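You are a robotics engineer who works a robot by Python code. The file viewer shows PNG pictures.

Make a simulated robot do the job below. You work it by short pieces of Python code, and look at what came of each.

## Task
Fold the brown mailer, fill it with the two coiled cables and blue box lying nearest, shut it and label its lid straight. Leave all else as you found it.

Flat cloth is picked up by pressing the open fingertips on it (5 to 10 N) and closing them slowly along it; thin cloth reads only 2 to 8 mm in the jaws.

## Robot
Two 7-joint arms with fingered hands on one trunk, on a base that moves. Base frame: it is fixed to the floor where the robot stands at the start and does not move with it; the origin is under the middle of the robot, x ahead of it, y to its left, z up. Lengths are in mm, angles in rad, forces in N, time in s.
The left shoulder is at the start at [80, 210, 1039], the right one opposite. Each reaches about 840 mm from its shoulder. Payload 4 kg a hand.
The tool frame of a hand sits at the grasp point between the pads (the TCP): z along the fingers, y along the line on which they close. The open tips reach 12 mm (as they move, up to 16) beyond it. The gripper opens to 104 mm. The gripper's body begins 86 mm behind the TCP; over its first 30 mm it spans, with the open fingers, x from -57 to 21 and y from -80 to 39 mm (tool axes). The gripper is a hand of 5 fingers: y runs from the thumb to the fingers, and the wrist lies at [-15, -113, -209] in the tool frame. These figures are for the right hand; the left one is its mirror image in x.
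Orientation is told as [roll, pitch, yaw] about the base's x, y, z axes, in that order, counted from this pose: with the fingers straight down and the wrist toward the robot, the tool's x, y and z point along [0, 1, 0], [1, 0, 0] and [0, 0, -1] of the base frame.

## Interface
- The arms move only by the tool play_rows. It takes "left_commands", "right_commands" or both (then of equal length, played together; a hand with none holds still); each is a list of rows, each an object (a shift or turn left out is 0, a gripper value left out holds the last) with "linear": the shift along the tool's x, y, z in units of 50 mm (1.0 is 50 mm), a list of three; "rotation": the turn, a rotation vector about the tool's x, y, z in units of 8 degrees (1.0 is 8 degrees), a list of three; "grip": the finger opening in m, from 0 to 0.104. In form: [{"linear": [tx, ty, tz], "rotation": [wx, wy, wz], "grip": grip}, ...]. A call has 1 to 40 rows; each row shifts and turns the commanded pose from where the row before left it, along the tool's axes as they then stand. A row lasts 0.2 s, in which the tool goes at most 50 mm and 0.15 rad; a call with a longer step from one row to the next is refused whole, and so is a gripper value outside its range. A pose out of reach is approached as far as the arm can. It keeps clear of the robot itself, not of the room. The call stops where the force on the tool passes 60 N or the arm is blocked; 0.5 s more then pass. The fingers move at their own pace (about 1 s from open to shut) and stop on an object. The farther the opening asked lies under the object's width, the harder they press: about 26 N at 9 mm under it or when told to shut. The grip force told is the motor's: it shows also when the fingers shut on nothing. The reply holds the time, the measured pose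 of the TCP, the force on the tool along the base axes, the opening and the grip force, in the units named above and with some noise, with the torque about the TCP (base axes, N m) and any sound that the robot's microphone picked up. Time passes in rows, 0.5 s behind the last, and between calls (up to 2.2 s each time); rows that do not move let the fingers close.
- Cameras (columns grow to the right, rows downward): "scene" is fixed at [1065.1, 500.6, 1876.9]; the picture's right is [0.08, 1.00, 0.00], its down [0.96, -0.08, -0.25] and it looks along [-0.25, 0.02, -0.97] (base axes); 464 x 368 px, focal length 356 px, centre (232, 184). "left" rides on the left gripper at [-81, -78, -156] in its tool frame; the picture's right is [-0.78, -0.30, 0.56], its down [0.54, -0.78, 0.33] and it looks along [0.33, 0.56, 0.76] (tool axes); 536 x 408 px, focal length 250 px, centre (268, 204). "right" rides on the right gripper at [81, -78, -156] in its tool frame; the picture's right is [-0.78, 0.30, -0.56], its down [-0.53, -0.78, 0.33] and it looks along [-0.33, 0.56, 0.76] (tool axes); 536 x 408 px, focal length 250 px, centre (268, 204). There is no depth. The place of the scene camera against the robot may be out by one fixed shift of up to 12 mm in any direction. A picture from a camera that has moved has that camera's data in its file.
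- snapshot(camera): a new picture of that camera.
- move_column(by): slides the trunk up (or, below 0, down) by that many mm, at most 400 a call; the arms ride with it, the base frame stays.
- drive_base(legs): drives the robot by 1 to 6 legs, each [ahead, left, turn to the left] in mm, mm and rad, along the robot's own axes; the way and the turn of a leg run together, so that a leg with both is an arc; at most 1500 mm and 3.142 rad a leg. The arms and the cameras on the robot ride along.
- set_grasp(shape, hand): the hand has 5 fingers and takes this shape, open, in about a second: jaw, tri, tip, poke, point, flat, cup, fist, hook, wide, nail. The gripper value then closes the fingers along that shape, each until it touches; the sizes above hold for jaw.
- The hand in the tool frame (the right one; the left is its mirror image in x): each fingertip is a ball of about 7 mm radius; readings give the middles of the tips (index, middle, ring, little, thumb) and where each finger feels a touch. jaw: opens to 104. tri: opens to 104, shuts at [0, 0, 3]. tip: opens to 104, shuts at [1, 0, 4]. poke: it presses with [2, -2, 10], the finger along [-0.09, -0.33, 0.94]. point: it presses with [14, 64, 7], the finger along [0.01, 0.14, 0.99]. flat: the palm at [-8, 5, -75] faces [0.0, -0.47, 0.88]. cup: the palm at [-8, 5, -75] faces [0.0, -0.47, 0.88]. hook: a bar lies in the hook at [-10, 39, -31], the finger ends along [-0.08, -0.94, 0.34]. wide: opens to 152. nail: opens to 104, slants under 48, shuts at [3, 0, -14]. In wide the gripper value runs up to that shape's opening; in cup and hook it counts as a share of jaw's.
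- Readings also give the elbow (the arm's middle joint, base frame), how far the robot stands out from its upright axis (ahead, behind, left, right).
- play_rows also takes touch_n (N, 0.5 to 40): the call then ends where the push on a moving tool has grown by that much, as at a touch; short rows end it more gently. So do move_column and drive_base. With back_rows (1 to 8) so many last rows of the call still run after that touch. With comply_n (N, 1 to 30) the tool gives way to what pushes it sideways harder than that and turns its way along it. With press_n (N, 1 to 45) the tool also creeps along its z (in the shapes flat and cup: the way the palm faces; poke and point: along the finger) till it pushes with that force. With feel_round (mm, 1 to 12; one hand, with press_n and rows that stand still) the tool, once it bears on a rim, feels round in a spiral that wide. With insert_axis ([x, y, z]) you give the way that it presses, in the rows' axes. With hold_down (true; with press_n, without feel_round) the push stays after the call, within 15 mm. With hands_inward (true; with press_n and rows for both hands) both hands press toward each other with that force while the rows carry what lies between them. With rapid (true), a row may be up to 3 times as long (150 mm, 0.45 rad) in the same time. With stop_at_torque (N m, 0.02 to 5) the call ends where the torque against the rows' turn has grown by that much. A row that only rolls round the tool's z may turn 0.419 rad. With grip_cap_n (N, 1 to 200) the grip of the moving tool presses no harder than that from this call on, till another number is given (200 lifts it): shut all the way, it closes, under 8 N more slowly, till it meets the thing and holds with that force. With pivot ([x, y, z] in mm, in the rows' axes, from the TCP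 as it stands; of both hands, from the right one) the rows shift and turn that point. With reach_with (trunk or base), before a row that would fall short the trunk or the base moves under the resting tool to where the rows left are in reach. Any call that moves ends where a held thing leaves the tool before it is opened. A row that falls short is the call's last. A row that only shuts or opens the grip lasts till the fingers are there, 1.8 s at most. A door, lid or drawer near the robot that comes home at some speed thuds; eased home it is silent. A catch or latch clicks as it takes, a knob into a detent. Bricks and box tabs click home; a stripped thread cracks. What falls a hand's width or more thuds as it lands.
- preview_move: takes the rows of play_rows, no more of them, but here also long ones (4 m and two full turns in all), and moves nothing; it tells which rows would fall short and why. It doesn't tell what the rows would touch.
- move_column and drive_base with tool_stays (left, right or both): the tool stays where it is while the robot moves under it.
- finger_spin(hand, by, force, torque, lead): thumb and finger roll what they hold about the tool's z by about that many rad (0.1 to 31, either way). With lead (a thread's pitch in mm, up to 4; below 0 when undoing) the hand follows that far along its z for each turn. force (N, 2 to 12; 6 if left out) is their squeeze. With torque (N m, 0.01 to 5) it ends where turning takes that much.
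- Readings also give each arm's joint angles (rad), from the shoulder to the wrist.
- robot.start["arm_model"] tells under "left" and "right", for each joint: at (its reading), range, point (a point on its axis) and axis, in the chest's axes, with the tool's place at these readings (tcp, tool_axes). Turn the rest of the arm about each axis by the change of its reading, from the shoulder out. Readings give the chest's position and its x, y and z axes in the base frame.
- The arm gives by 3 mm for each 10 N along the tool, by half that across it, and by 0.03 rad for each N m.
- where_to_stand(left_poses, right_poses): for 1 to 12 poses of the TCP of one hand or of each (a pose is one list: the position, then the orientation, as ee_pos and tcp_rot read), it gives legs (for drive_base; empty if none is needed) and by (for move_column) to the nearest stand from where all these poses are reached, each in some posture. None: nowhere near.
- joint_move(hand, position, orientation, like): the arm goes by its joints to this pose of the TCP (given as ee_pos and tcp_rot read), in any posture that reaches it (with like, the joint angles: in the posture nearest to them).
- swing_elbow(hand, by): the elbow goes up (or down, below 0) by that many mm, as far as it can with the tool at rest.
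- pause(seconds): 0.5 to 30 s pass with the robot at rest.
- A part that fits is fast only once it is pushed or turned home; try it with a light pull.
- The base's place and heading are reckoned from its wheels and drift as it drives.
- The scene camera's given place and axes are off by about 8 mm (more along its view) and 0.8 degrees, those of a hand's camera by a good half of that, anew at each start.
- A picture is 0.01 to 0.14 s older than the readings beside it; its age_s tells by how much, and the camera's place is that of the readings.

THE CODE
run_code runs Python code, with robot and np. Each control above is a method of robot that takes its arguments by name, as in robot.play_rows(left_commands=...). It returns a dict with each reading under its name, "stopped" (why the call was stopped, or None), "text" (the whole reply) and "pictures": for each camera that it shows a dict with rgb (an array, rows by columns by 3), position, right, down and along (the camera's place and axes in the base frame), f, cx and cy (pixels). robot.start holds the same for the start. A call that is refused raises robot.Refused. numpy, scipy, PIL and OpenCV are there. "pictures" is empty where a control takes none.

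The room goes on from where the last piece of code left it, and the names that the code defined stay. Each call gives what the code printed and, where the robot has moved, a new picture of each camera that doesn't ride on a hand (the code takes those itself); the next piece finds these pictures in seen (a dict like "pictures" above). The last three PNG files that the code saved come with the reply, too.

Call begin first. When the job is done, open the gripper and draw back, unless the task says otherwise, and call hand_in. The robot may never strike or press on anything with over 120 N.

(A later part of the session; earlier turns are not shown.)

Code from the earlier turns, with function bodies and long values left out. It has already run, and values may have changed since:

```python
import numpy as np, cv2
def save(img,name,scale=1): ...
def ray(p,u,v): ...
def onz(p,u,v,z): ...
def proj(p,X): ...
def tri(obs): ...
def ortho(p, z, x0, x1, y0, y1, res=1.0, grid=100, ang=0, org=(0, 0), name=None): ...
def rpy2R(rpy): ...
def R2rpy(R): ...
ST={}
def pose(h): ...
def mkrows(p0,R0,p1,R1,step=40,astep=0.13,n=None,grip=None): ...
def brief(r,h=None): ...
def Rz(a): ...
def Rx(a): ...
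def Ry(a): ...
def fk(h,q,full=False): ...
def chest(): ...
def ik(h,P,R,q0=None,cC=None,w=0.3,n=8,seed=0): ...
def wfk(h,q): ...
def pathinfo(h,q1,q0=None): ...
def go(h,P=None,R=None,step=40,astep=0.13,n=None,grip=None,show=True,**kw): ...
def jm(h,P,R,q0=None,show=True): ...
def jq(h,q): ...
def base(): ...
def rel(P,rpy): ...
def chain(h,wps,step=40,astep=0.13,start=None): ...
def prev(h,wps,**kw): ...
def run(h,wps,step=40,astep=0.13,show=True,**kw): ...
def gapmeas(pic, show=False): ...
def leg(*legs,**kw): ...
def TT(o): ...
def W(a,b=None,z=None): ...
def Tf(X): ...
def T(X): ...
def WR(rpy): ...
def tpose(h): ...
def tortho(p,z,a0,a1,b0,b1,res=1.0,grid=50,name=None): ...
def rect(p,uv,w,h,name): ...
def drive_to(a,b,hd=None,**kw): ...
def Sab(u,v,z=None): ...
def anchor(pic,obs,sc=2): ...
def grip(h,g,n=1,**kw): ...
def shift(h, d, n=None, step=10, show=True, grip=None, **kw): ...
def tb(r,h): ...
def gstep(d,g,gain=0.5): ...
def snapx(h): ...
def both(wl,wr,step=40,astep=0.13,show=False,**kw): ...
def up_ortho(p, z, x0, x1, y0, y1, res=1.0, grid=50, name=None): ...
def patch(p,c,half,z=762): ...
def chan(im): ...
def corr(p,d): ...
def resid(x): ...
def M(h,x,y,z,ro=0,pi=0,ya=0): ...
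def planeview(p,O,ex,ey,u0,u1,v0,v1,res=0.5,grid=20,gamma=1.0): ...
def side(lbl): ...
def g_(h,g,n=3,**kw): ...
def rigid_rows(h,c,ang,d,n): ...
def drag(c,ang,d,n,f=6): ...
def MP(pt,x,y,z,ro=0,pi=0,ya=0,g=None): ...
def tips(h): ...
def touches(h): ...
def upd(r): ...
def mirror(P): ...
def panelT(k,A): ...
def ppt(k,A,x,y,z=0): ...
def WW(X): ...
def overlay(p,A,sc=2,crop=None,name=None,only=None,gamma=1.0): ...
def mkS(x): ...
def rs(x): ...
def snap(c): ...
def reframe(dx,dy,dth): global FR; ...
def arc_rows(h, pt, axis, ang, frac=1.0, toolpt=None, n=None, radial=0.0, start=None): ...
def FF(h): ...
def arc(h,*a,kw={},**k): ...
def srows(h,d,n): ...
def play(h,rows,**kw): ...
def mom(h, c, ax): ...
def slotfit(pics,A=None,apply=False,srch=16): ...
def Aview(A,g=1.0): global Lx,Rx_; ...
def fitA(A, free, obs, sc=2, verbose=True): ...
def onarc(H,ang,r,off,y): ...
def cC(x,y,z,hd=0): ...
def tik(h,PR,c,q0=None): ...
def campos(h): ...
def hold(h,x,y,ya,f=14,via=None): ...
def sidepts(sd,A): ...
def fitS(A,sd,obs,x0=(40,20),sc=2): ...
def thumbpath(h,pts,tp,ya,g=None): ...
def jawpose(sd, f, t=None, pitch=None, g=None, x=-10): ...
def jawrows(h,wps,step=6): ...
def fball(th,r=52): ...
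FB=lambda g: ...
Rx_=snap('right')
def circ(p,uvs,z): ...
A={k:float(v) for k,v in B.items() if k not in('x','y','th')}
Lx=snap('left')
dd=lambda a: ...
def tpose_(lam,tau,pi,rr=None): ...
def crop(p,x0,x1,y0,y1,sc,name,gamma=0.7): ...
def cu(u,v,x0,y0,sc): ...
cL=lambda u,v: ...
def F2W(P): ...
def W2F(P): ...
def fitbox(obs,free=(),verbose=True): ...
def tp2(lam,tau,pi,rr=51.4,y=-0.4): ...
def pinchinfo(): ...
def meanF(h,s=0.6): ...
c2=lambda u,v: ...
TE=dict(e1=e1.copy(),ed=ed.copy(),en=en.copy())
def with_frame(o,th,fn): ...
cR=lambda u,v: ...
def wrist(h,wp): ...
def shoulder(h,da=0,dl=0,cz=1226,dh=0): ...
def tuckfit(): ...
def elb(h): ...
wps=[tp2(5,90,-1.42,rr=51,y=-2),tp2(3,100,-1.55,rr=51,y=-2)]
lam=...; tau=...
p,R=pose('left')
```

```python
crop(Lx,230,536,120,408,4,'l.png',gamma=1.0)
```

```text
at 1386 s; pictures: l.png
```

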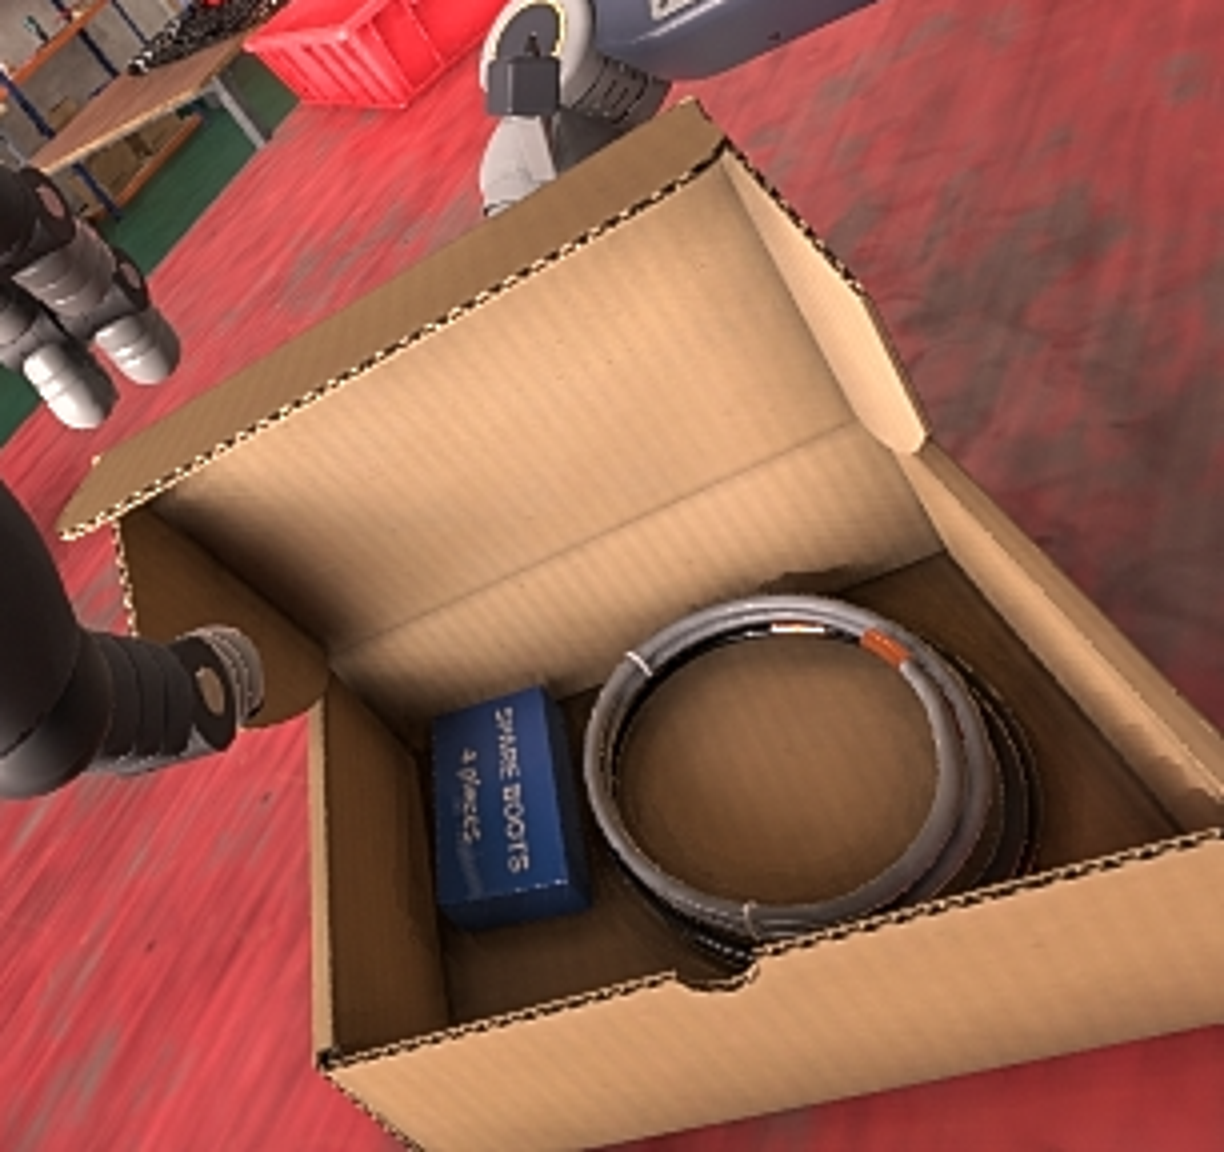

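```python
cL=lambda u,v:cu(u,v,230,120,4)
obs=[(Lx,('front',(-164,126)),cL(322,1063)),(Lx,('lid',(163,119)),cL(330,664)),(Lx,('lid',(326,-118)),cL(692,100)),(Lx,('lid',(326,118)),cL(97,460)),(Lx,(84,-120.5,763),cL(947,550)),(Lx,('front',(-164,0)),cL(717,962)),
(Lx,('tuck',(396,106)),cL(62,535)),(Lx,('tuck',(396,-106)),cL(724,145)),(Rx_,(86,129,841),c2(582,245))]
z=fitbox(obs,['lid','tuck'])
reframe(z[0],z[1],z[2]); A['lid']=z[3];A['tuck']=z[4]
overlay(Lx,A,sc=4,crop=(230,536,120,408),name='l.png')
print(tips('right').round(1))
```

```text
[ 1.6090e+00 -2.8050e+00 -5.1000e-02  1.3703e+01  6.5001e+01] [ 0.7  2.2 -0.7 -3.8  1.3 -2.  -0.1 -0.1  0.2 -2.3  0.8  1.1 -1.1  0.3
 -0.9  0.9  1.2 -2. ]
[[ 89.8  61.7 817.8]
 [102.4  63.1 804.7]
 [154.5  -1.8 837.4]
 [167.   -3.6 834.3]
 [ 97.3 -56.  812.5]]
at 1386 s; pictures: l.png
```

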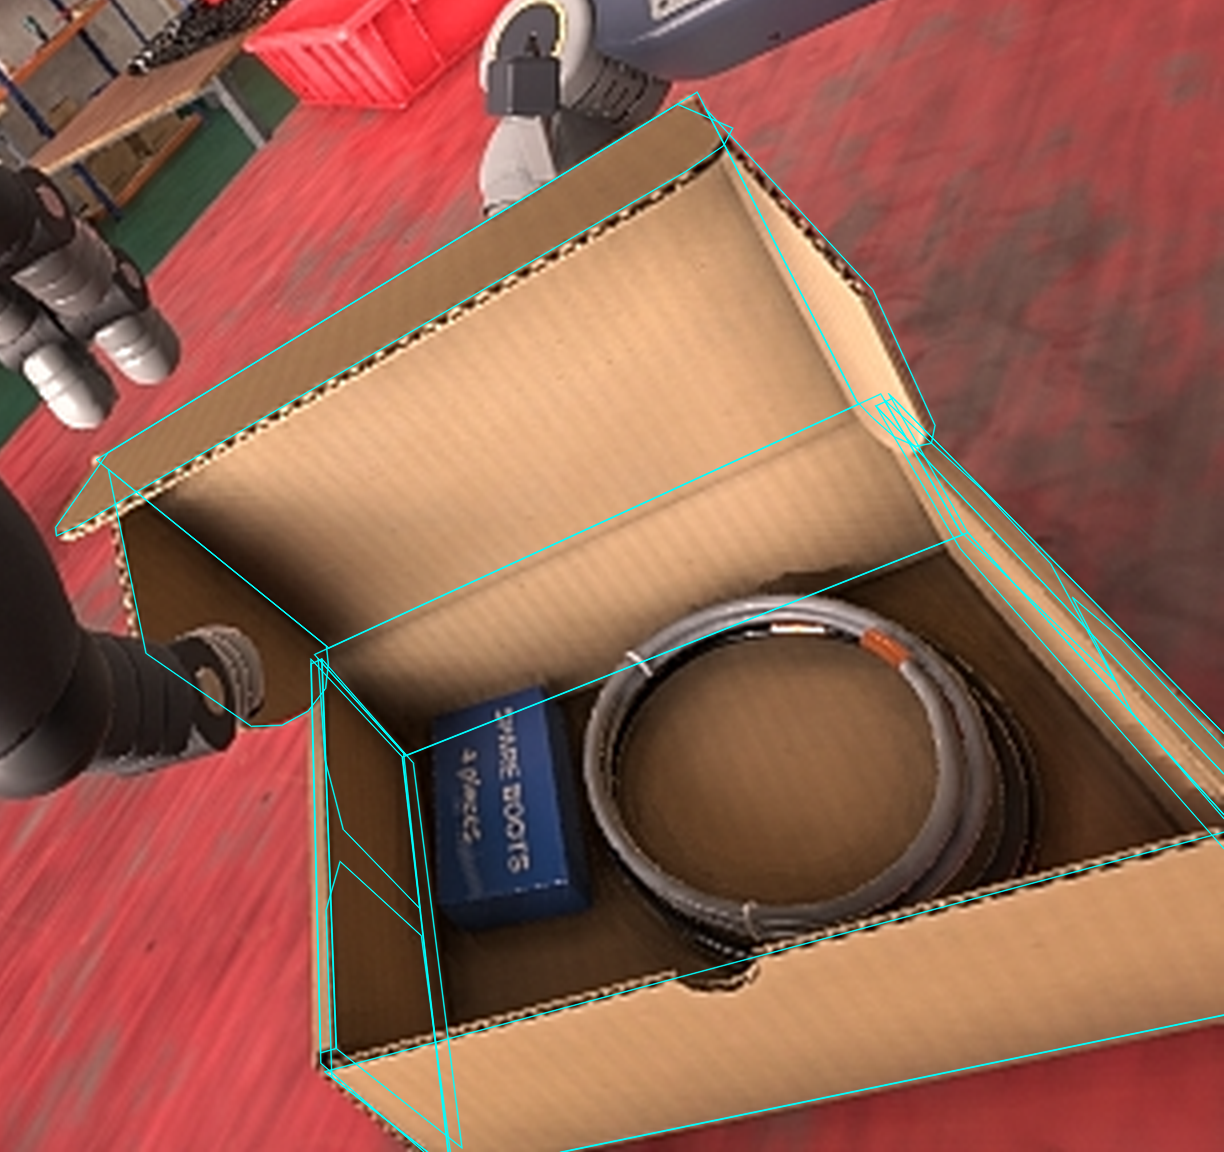

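```python
tr=tips('right')
rows=rigid_rows('right',tr[0],-0.05,[0,0,0],3)
print(rows[0])
r=play('right',rows); print(tips('right').round(1), touches('right'))
print(ST['left_fingertips'],ST['left_grip_width'])
Hl=np.array([86.0,840.0])
def lidxy(lam,a,b):
    l=np.radians(lam); e1=np.array([np.sin(l),-np.cos(l)]); e2=np.array([np.cos(l),np.sin(l)])
    return Hl-163*e1+a*e1+b*e2
def fpose(lam,rf,off,pi,g,y=0):
    P=lidxy(lam,rf,off); p,R=M('left',P[0],y,P[1],0,pi,0)
    return (p-R@np.array([0,g*500+6,4]),R)
g_('left',0.096,n=4); print(ST['left_fingertips'],ST['left_grip_width'])
p0=fpose(12.4,24,26,0.12,0.096)
wps=[M('left',-40,0,1090,0,-0.15,0),(p0[0]+[0,0,90],p0[1]),p0]
print(W2F(p0[0]))
path=[fpose(l,24,8.5,0.15,0.096) for l in (15,25,35,45)]
prev('left',wps+path+[M('left',-60,0,895,0,-0.55,0),M('left',-95,0,840,0,-0.3,0)])
```

```text
{'linear': [0.013913830826248646, -0.0027352020979548304, 0.013073926393493116], 'rotation': [-0.08171317397198229, 0.00023873225548328111, 0.08701259481269646]}
right T [ 96.    2.8 812.9] [0.754 0.003 1.519] F [0.3 0.5 0.3] w 102.9 gf 0.1 touch None
    tips [[90.3, 60.4, 816.6], [92.0, -57.6, 811.4]] touches None other F [-0.4 -0.3  0.3]
[[ 90.3  60.4 816.6]
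 [102.9  61.2 803.6]
 [151.8  -6.1 836.3]
 [164.2  -8.6 833.2]
 [ 92.  -57.6 811.4]] None
[[-9.1, 32.5, 3.9], [9.2, 31.9, 4.4], [24.8, -7.7, -55.4], [36.3, -8.2, -62.1], [0.4, -32.6, 3.7]] 49.5
[[-9.0, 55.1, 3.6], [8.7, 55.0, 4.3], [24.8, -7.7, -55.4], [36.3, -8.2, -62.1], [0.7, -56.3, 2.9]] 95.0
[2.84124513e+01 9.94759830e-14 9.91776259e+02]
22 every row is in reach
at 1389 s; pictures: scene
```

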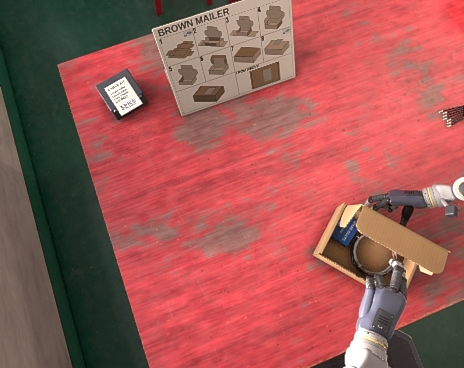

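```python
def fpose(lam,rf,off,pi,g,y=0):
    P=lidxy(lam,rf,off); p,R=M('left',P[0],y,P[1],0,pi,0)
    return (p-R@np.array([0,g*500+7.3,4]),R)
g_('left',0.104,n=3); print(ST['left_fingertips'],ST['left_grip_width'])
p0=fpose(12.4,24,15,0.22,0.102)
wps=[M('left',-40,0,1090,0,-0.15,0),(p0[0]+[0,0,70],p0[1])]
r=run('left',wps,step=25,show=False)
r=run('left',[p0],step=8,touch_n=4)
print(tips('left').round(1))
Aview(A)
```

```text
[[-9.2, 56.9, 3.3], [8.8, 58.8, 3.8], [24.8, -7.7, -55.4], [36.3, -8.2, -62.1], [-0.4, -59.9, 0.6]] 102.9
left pos [917.4, 995.8, 995.4] rot [-0.002, 0.219, 2.745] F [0.5, 0.2, -0.8] w 102.9 gf 0.1
   q [0.321, 1.698, -1.422, 1.339, 1.566, -1.325, 0.234] elbow [-336.    99.3 1175.8]
[[  69.9  -11.5  979.8]
 [  71.6    6.5  978.9]
 [  19.5   22.6 1051.1]
 [  20.5   34.1 1057.7]
 [ -43.6   -2.9 1007.8]]
at 1396 s; pictures: scene, l.png, r.png
```

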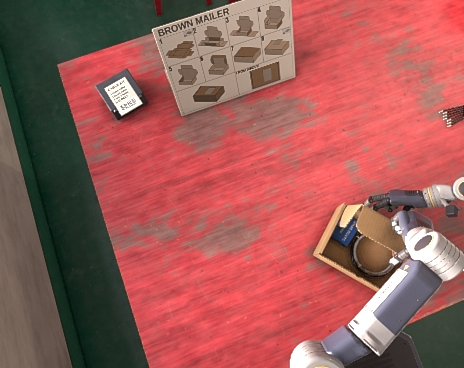

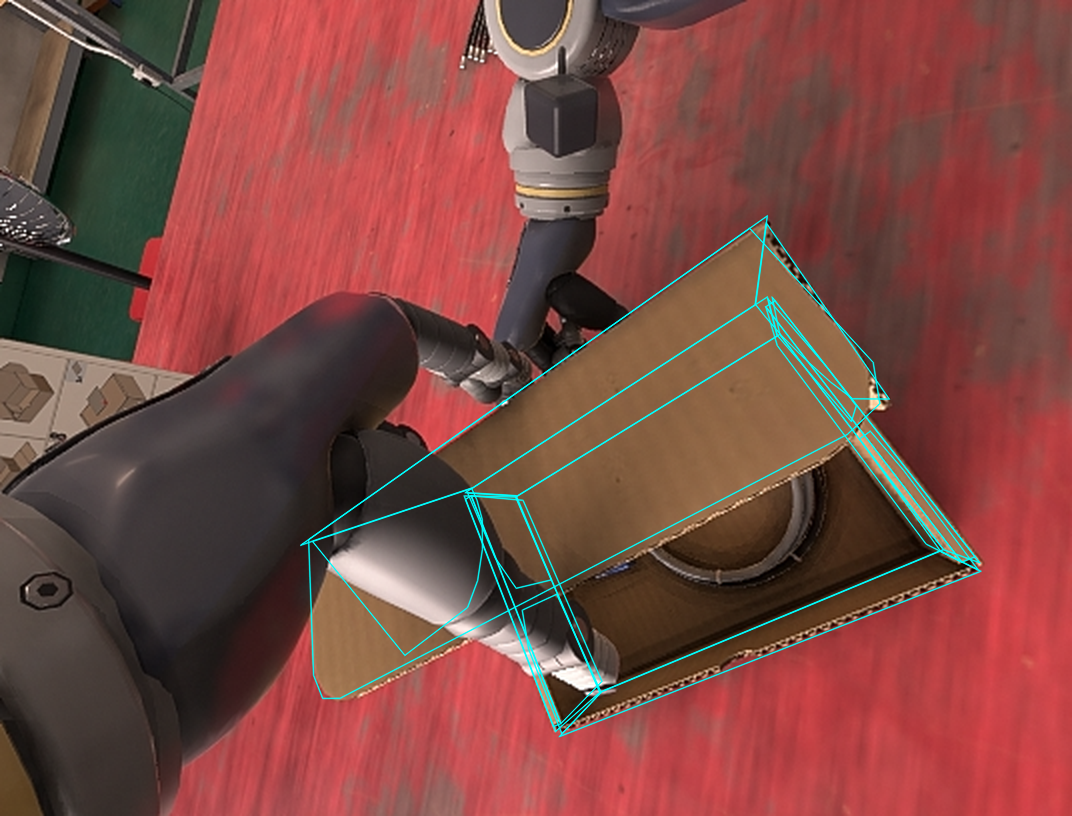

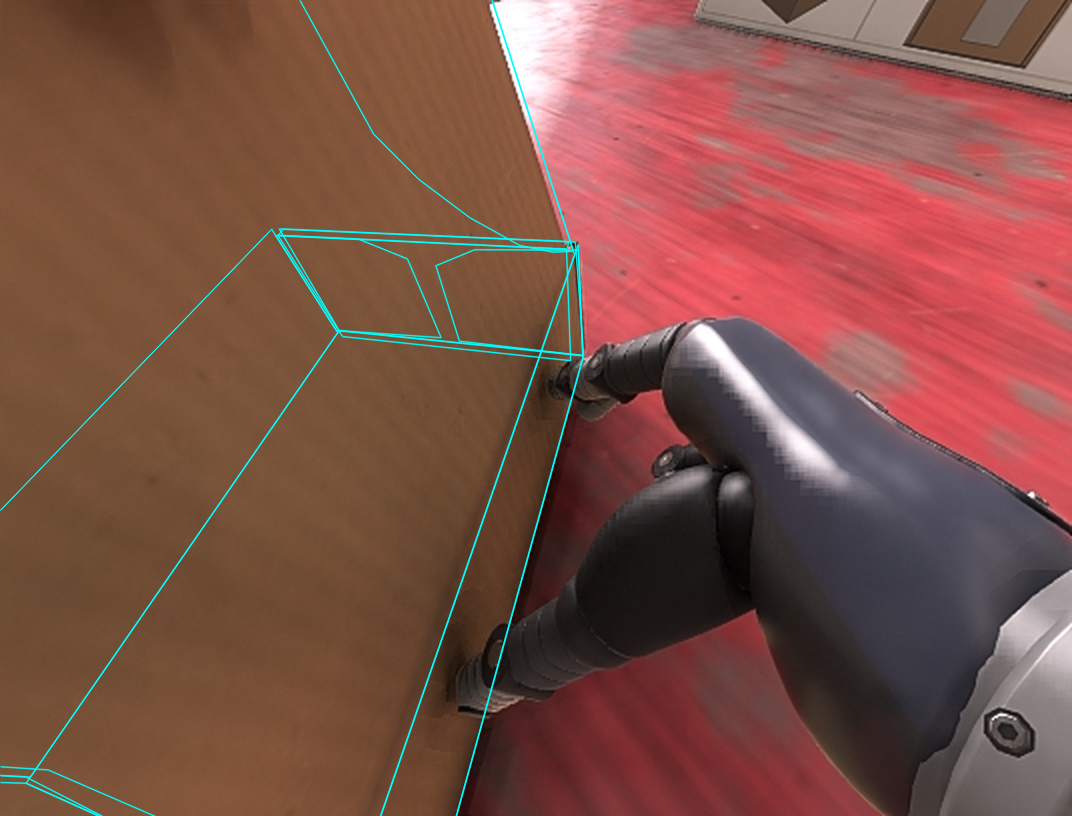

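```python
path=[fpose(l,rf,8.5,pi,0.102) for l,rf,pi in [(13,22,0.22),(18,23,0.21),(24,24,0.2),(30,25.5,0.19),(37,27,0.18),(45,28,0.17)]]
r=run('left',path,step=4,astep=0.05,touch_n=7)
print(tips('left').round(1),touches('left'),meanF('left'),meanF('right'))
A['lid']=46.3
Aview(A)
```

```text
left pos [984.5, 964.2, 957.1] rot [-0.001, 0.17, 2.739] F [-0.6, 0.4, 0.3] w 101.5 gf 0.0
left_touch [None, [9.4, 56.0, 8.0], None, None, None]
   q [0.606, 1.618, -1.459, 1.698, 1.492, -1.218, 0.305] elbow [-420.   116.  1152.2]
[[-1.4000e+00 -8.7000e+00  9.4580e+02]
 [-1.7000e+00  9.3000e+00  9.4340e+02]
 [-5.7200e+01  2.5600e+01  1.0130e+03]
 [-5.6500e+01  3.7100e+01  1.0197e+03]
 [-1.1820e+02  6.0000e-01  9.6660e+02]] [None, [-5.2, 9.9, 939.7], None, None, None] [ 0.74 -0.36  2.03] [-0.03  0.02  0.2 ]
at 1402 s; pictures: scene, l.png, r.png
```

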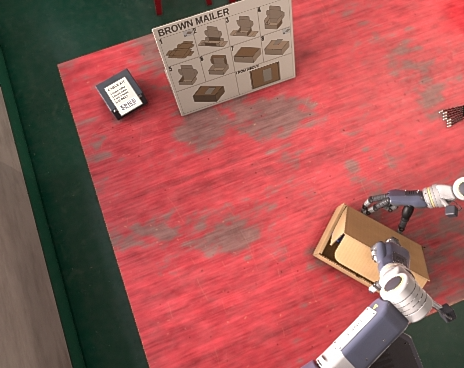

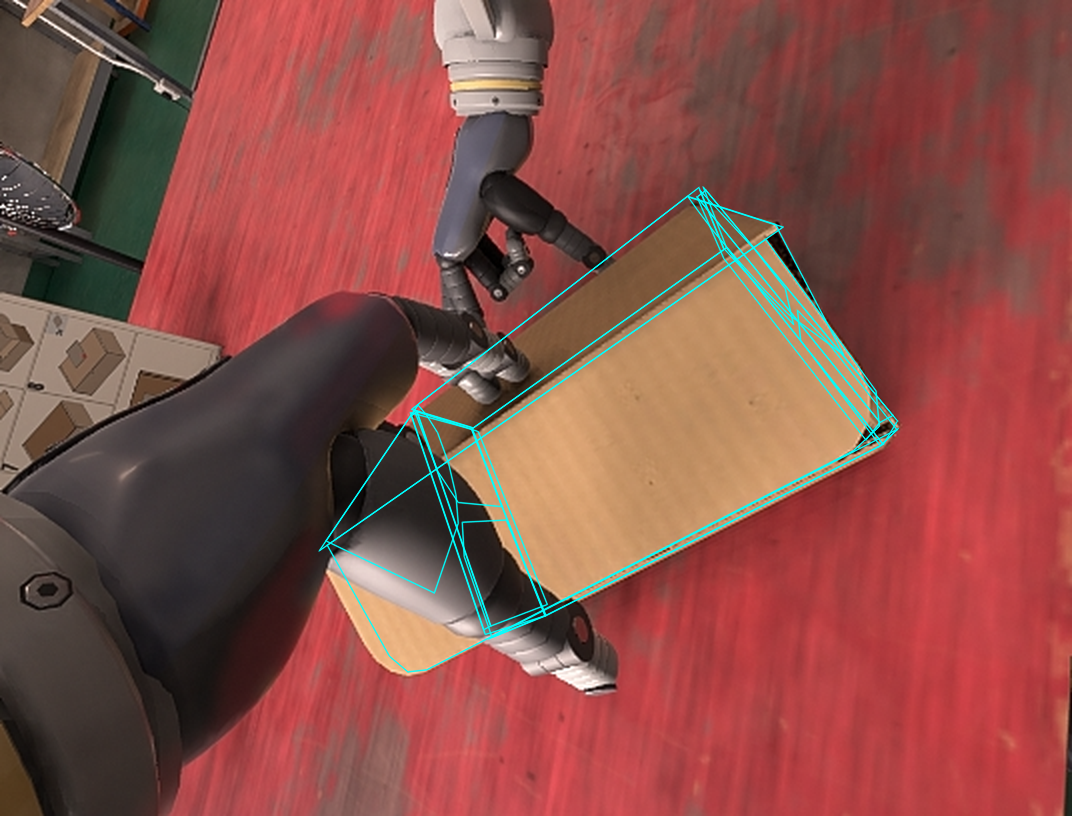

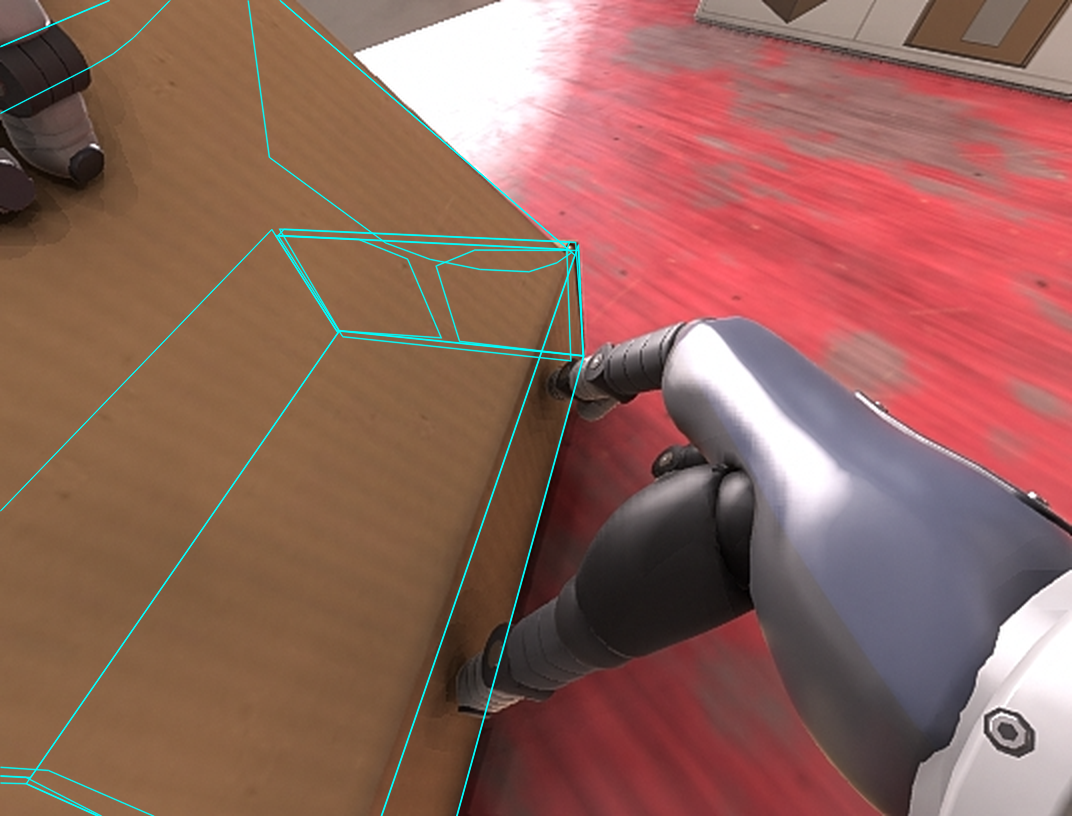

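```python
def grows(h,wg):
    rows=chain(h,[w for w,g in wg],step=49,astep=0.149)
    assert len(rows)==len(wg),(len(rows),len(wg))
    for r_,(w,g) in zip(rows,wg): r_['grip']=float(g)
    return rows
wg=[(fpose(45,28,8.5,0.17-0.003*i,g),g) for i,g in enumerate(np.arange(0.098,0.061,-0.004))]
r=play('left',grows('left',wg))
def lidco(P,lam):
    l=np.radians(lam); e1=np.array([np.sin(l),-np.cos(l)]); e2=np.array([np.cos(l),np.sin(l)])
    d=np.array([P[0],P[2]])-(Hl-163*e1); return np.array([d@e1,d@e2])
def est():
    tp=tips('left'); best=None
    f=min([tp[0],tp[1]],key=lambda P:lidco(P,50)[1])
    d=np.array([f[0],f[2]])-Hl; lam=np.degrees(np.arctan2(-d[0],d[1])+np.arcsin(8.5/np.linalg.norm(d)))
    t=lidco(tp[4],lam); rr=np.linalg.norm(t); tau=np.degrees(np.arctan2(-t[1],-t[0])+np.arcsin(8.5/rr))
    T=lidxy(lam,0,0); ph=np.radians(lam+tau); tip=T+72*np.array([-np.sin(ph),np.cos(ph)])
    print('lam %.1f rf %.1f tau(thumb) %.1f rt %.1f tip'%(lam,lidco(f,lam)[0],tau,rr),tip.round(1),'thumb',tp[4].round(1))
    return lam,tau
lam,tau=est(); print(meanF('left'),meanF('right'))
A['lid']=lam+1.3
Aview(A)
```

```text
left T [-41.3  -1.  949.9] [ 0.003  0.145 -0.   ] F [0.5 0.4 2. ] w 50.2 gf 2.6 touch [[-8.9, 26.0, 7.7], None, None, None, [0.3, -28.5, 9.0]]
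    tips [[-11.3, -9.7, 941.4], [-73.9, -1.1, 951.1]] touches [[-16.7, -9.9, 938.5], None, None, None, [-70.8, -0.7, 945.1]] other F [-0.5 -1.7 -0.7]
lam 47.3 rf 22.7 tau(thumb) 54.1 rt 40.1 tip [-104.4  936.3] thumb [-73.9  -1.1 951.1]
[ 0.52 -0.21  1.01] [-0.27  0.23  0.37]
at 1407 s; pictures: scene, l.png, r.png
```

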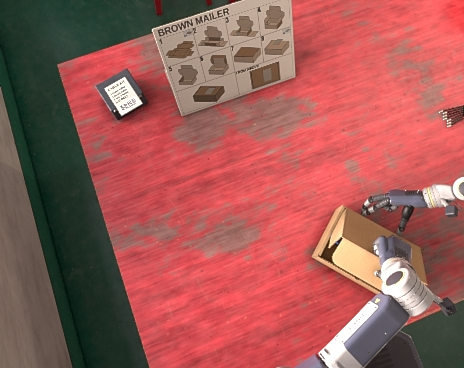

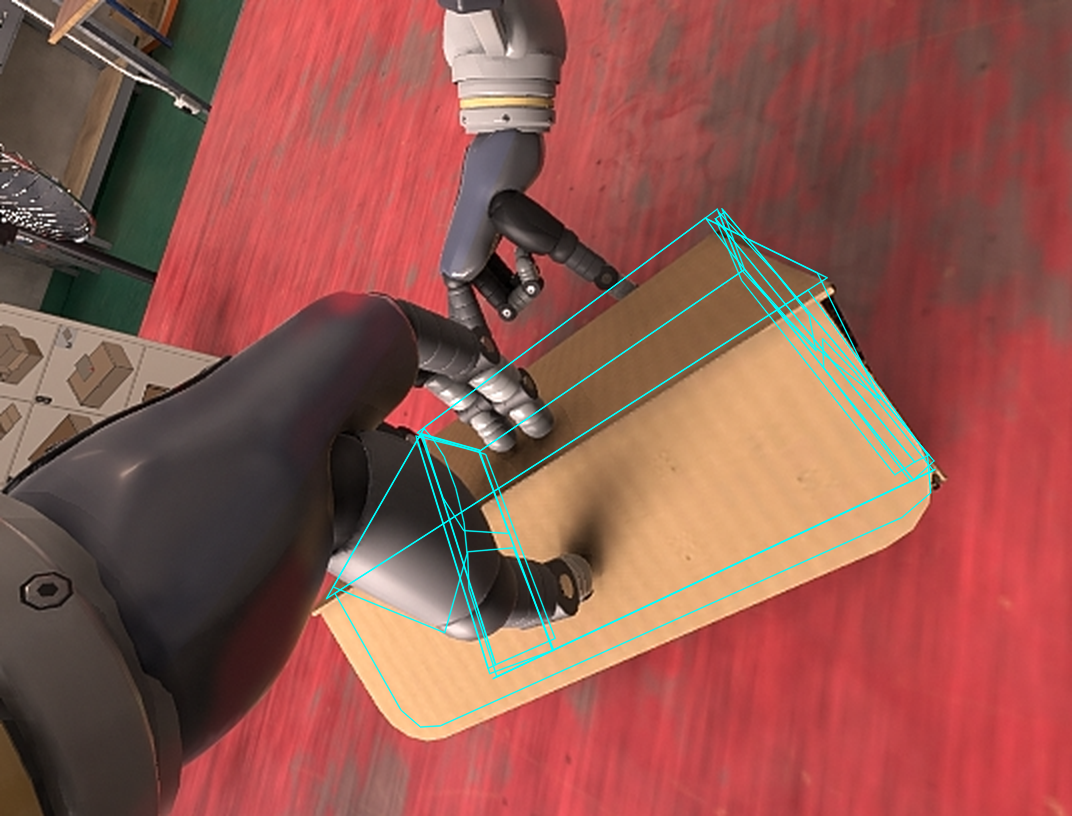

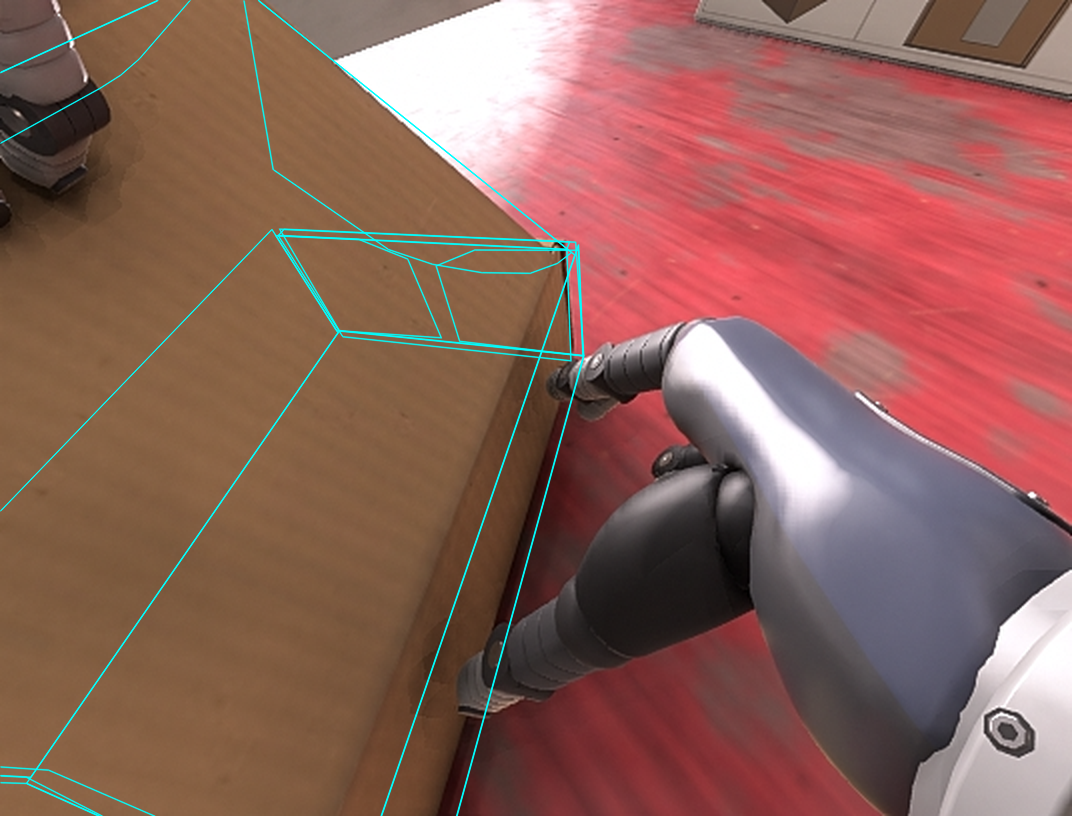

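```python
wg=[(fpose(45,28,8.5,0.14,0.064),0.064)]*3
r=play('left',grows('left',wg))
lam,tau=est(); print(meanF('left'),meanF('right'),ST['left_fingertips'])
A['lid']=lam+1.3
Aview(A)
```

```text
left T [-4.270e+01  5.000e-01  9.517e+02] [-0.009  0.14  -0.   ] F [0.5 0.3 1.2] w 64.7 gf 0.1 touch [None, [10.1, 37.0, 9.8], None, None, None]
    tips [[-3.7, -8.4, 942.2], [-82.3, -0.0, 954.5]] touches [None, [-7.4, 10.5, 936.7], None, None, None] other F [ 0.4 -0.4 -0.6]
lam 44.9 rf 26.7 tau(thumb) 55.2 rt 53.1 tip [-100.   942.6] thumb [-82.3  -0.  954.5]
[ 0.45 -0.11  0.73] [0.02 0.03 0.01] [[-7.0, 39.2, 3.8], [9.6, 40.1, 4.0], [25.5, -8.0, -56.6], [36.2, -8.7, -62.3], [-0.5, -39.6, 2.8]]
at 1409 s; pictures: scene, l.png, r.png
```

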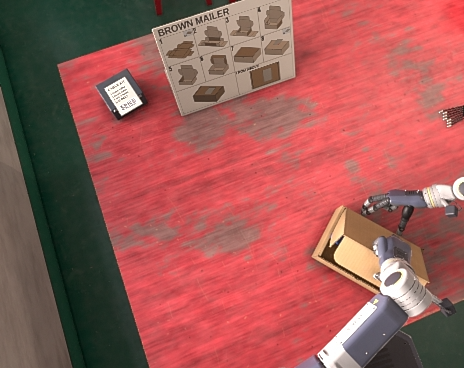

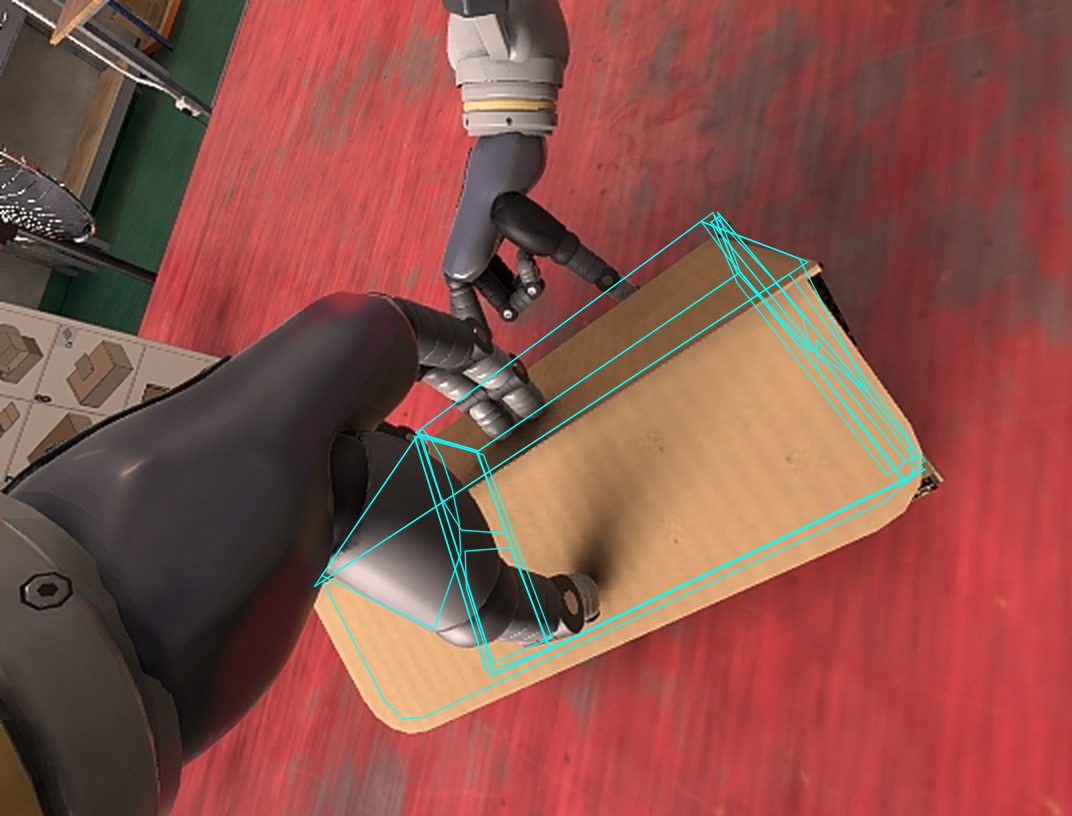

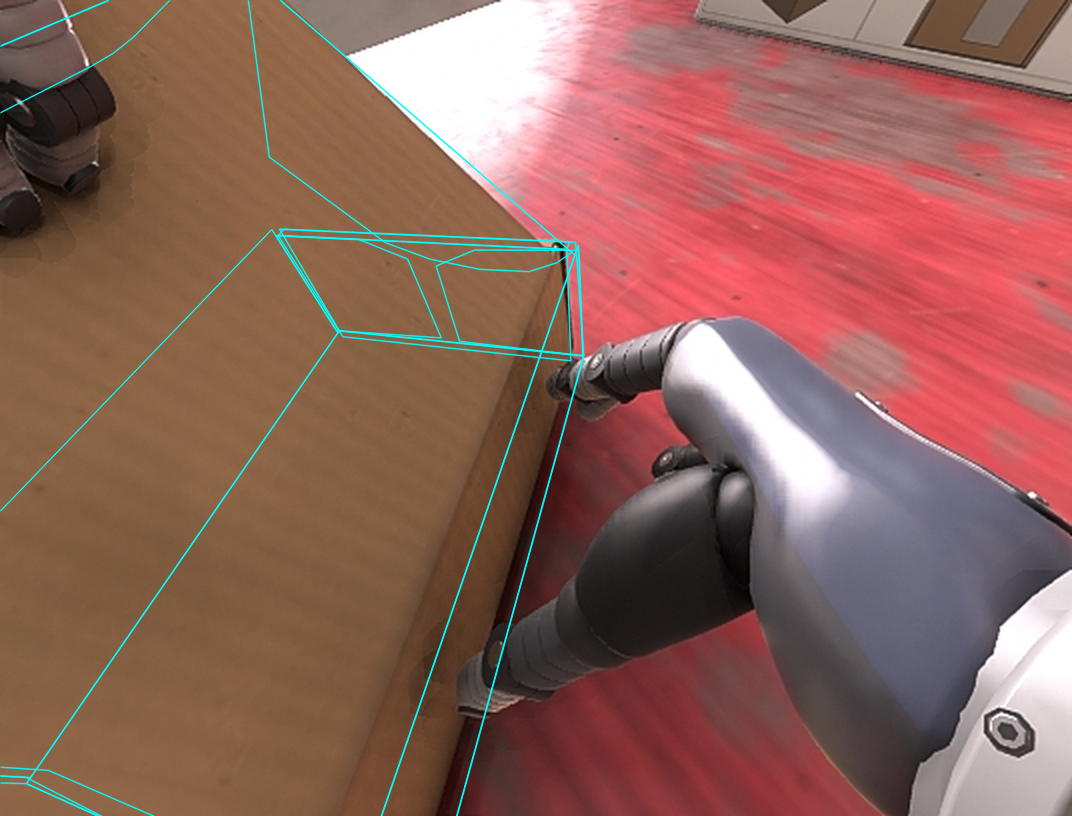

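```python
TH=np.array([0,-39.6,2.8]); FI=np.array([0,39.7,3.9]); Dg=np.linalg.norm(FI-TH)
def cpose(lam,tau,rt,y=0,ot=8.5,of=8.5):
    t=np.radians(tau); d=np.array([-np.cos(t),-np.sin(t)]); n=np.array([-np.sin(t),np.cos(t)])
    th=rt*d+ot*n; rf=th[0]+np.sqrt(Dg**2-(of-th[1])**2)
    Pt=lidxy(lam,*th); Pf=lidxy(lam,rf,of); v=Pf-Pt
    pi=-(np.arctan2(v[1],v[0])+np.arctan2(FI[2]-TH[2],FI[1]-TH[1]))
    p,R=M('left',Pt[0],y,Pt[1],0,pi,0)
    return (p-R@TH,R)
seq=[(45.5,62,50),(46.5,72,48),(48,82,47),(50,92,47),(53,101,47)]
wps=[cpose(*s) for s in seq]
for w in wps: print(W2F(w[0]).round(1), (W2F(w[0]+w[1]@FI)).round(1),(W2F(w[0]+w[1]@TH)).round(1))
prev('left',wps+[cpose(64,103,47),cpose(70,103,47)])
r=run('left',wps,step=2.5,astep=0.025,touch_n=14)
lam,tau=est(); print(meanF('left'),meanF('right'),ST['left_fingertips'])
A['lid']=lam+1.3;A['tuck']=tau
Aview(A)
```

```text
[-40.8   0.  946.1] [ -1.7  -0.  938.1] [-80.5   0.  947.3]
[-38.8  -0.  938.1] [ 7.000e-01 -0.000e+00  9.326e+02] [-78.5   0.  936.8]
[-37.1   0.  929.3] [  2.7   0.  926.4] [-76.6   0.  925.4]
[-35.3   0.  919.5] [  4.5   0.  919.4] [-74.5   0.  913. ]
[-33.7  -0.  908.5] [  6.1  -0.  910.9] [-72.4  -0.  899.6]
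8 every row is in reach
left pos [962.4, 973.0, 909.3] rot [0.01, -0.155, 2.742] F [2.8, -1.6, 1.6] w 67.3 gf 0.1
left_touch [None, None, None, None, [0.3, -36.5, 6.7]]
right_touch [[13.0, 58.1, 7.3], None, None, None, None]
   q [0.752, 1.388, -1.592, 1.845, 1.105, -0.841, 0.386] elbow [-462.9  115.7 1088.3]
lam 53.4 rf 54.6 tau(thumb) 97.7 rt 48.2 tip [-79.6 874.2] thumb [-75.2   1.  899.8]
[-2.69  0.08  2.18] [ 1.41  0.39 -0.31] [[-7.0, 39.2, 3.8], [9.0, 39.6, 4.1], [24.6, -7.1, -54.2], [36.0, -9.8, -61.6], [0.8, -40.1, 2.9]]
at 1415 s; pictures: scene, l.png, r.png
```

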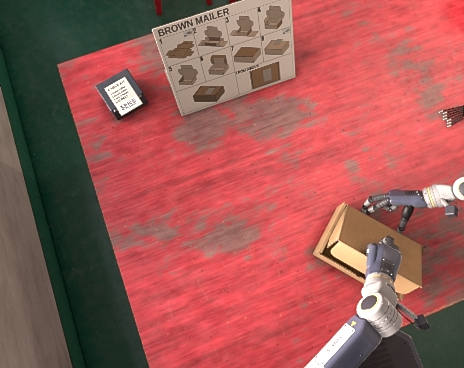

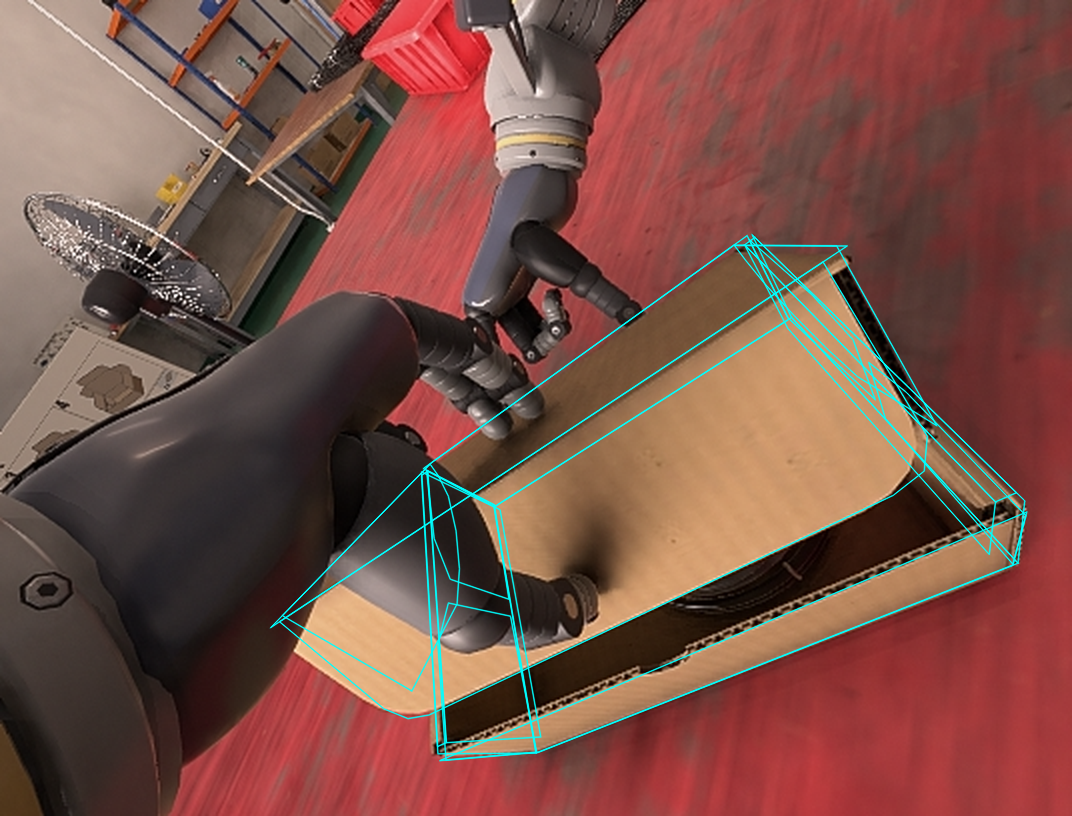

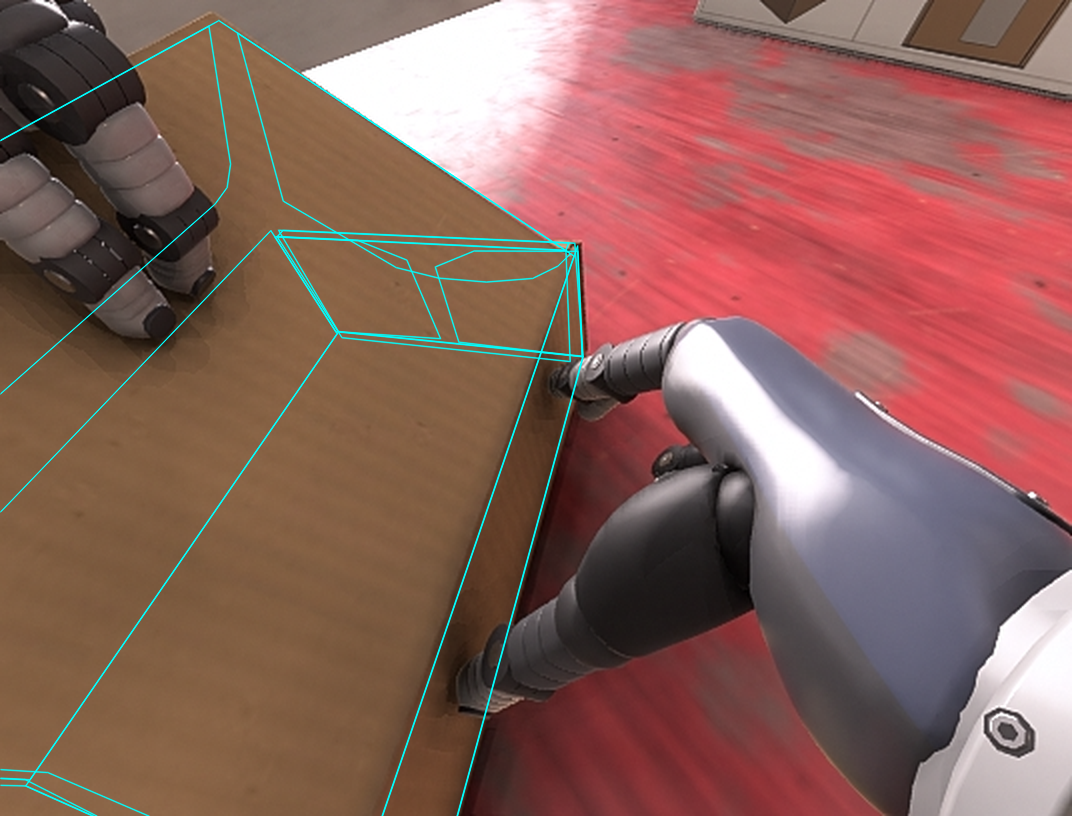

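```python
wps=[cpose(57,103,47),cpose(61,104,47)]
r=run('left',wps,step=2.5,astep=0.025,touch_n=8)
lam,tau=est(); print(meanF('left'),meanF('right'))
A['lid']=lam+1.3;A['tuck']=tau
Aview(A)
overlay(Lx,A,sc=4,crop=(190,536,200,400),name='l2.png'); crop(Lx,190,536,200,400,4,'l3.png',gamma=1.0)
```

```text
left pos [967.3, 973.8, 890.1] rot [-0.004, -0.296, 2.743] F [3.4, -1.3, 2.4] w 64.3 gf 0.1
left_touch [None, None, [25.9, -8.1, -33.4], None, [0.9, -35.0, 6.1]]
right_touch [[13.3, 60.7, 5.8], None, None, None, [5.0, -60.0, 6.7]]
   q [0.878, 1.236, -1.663, 1.902, 0.932, -0.684, 0.365] elbow [-498.2  100.2 1044. ]
lam 61.0 rf 58.9 tau(thumb) 104.0 rt 48.0 tip [-75.2 849.5] thumb [-7.700e+01 -6.000e-01  8.756e+02]
[-3.06  0.72  1.95] [ 1.45 -0.01 -0.06]
at 1418 s; pictures: scene, r.png, l2.png, l3.png
```

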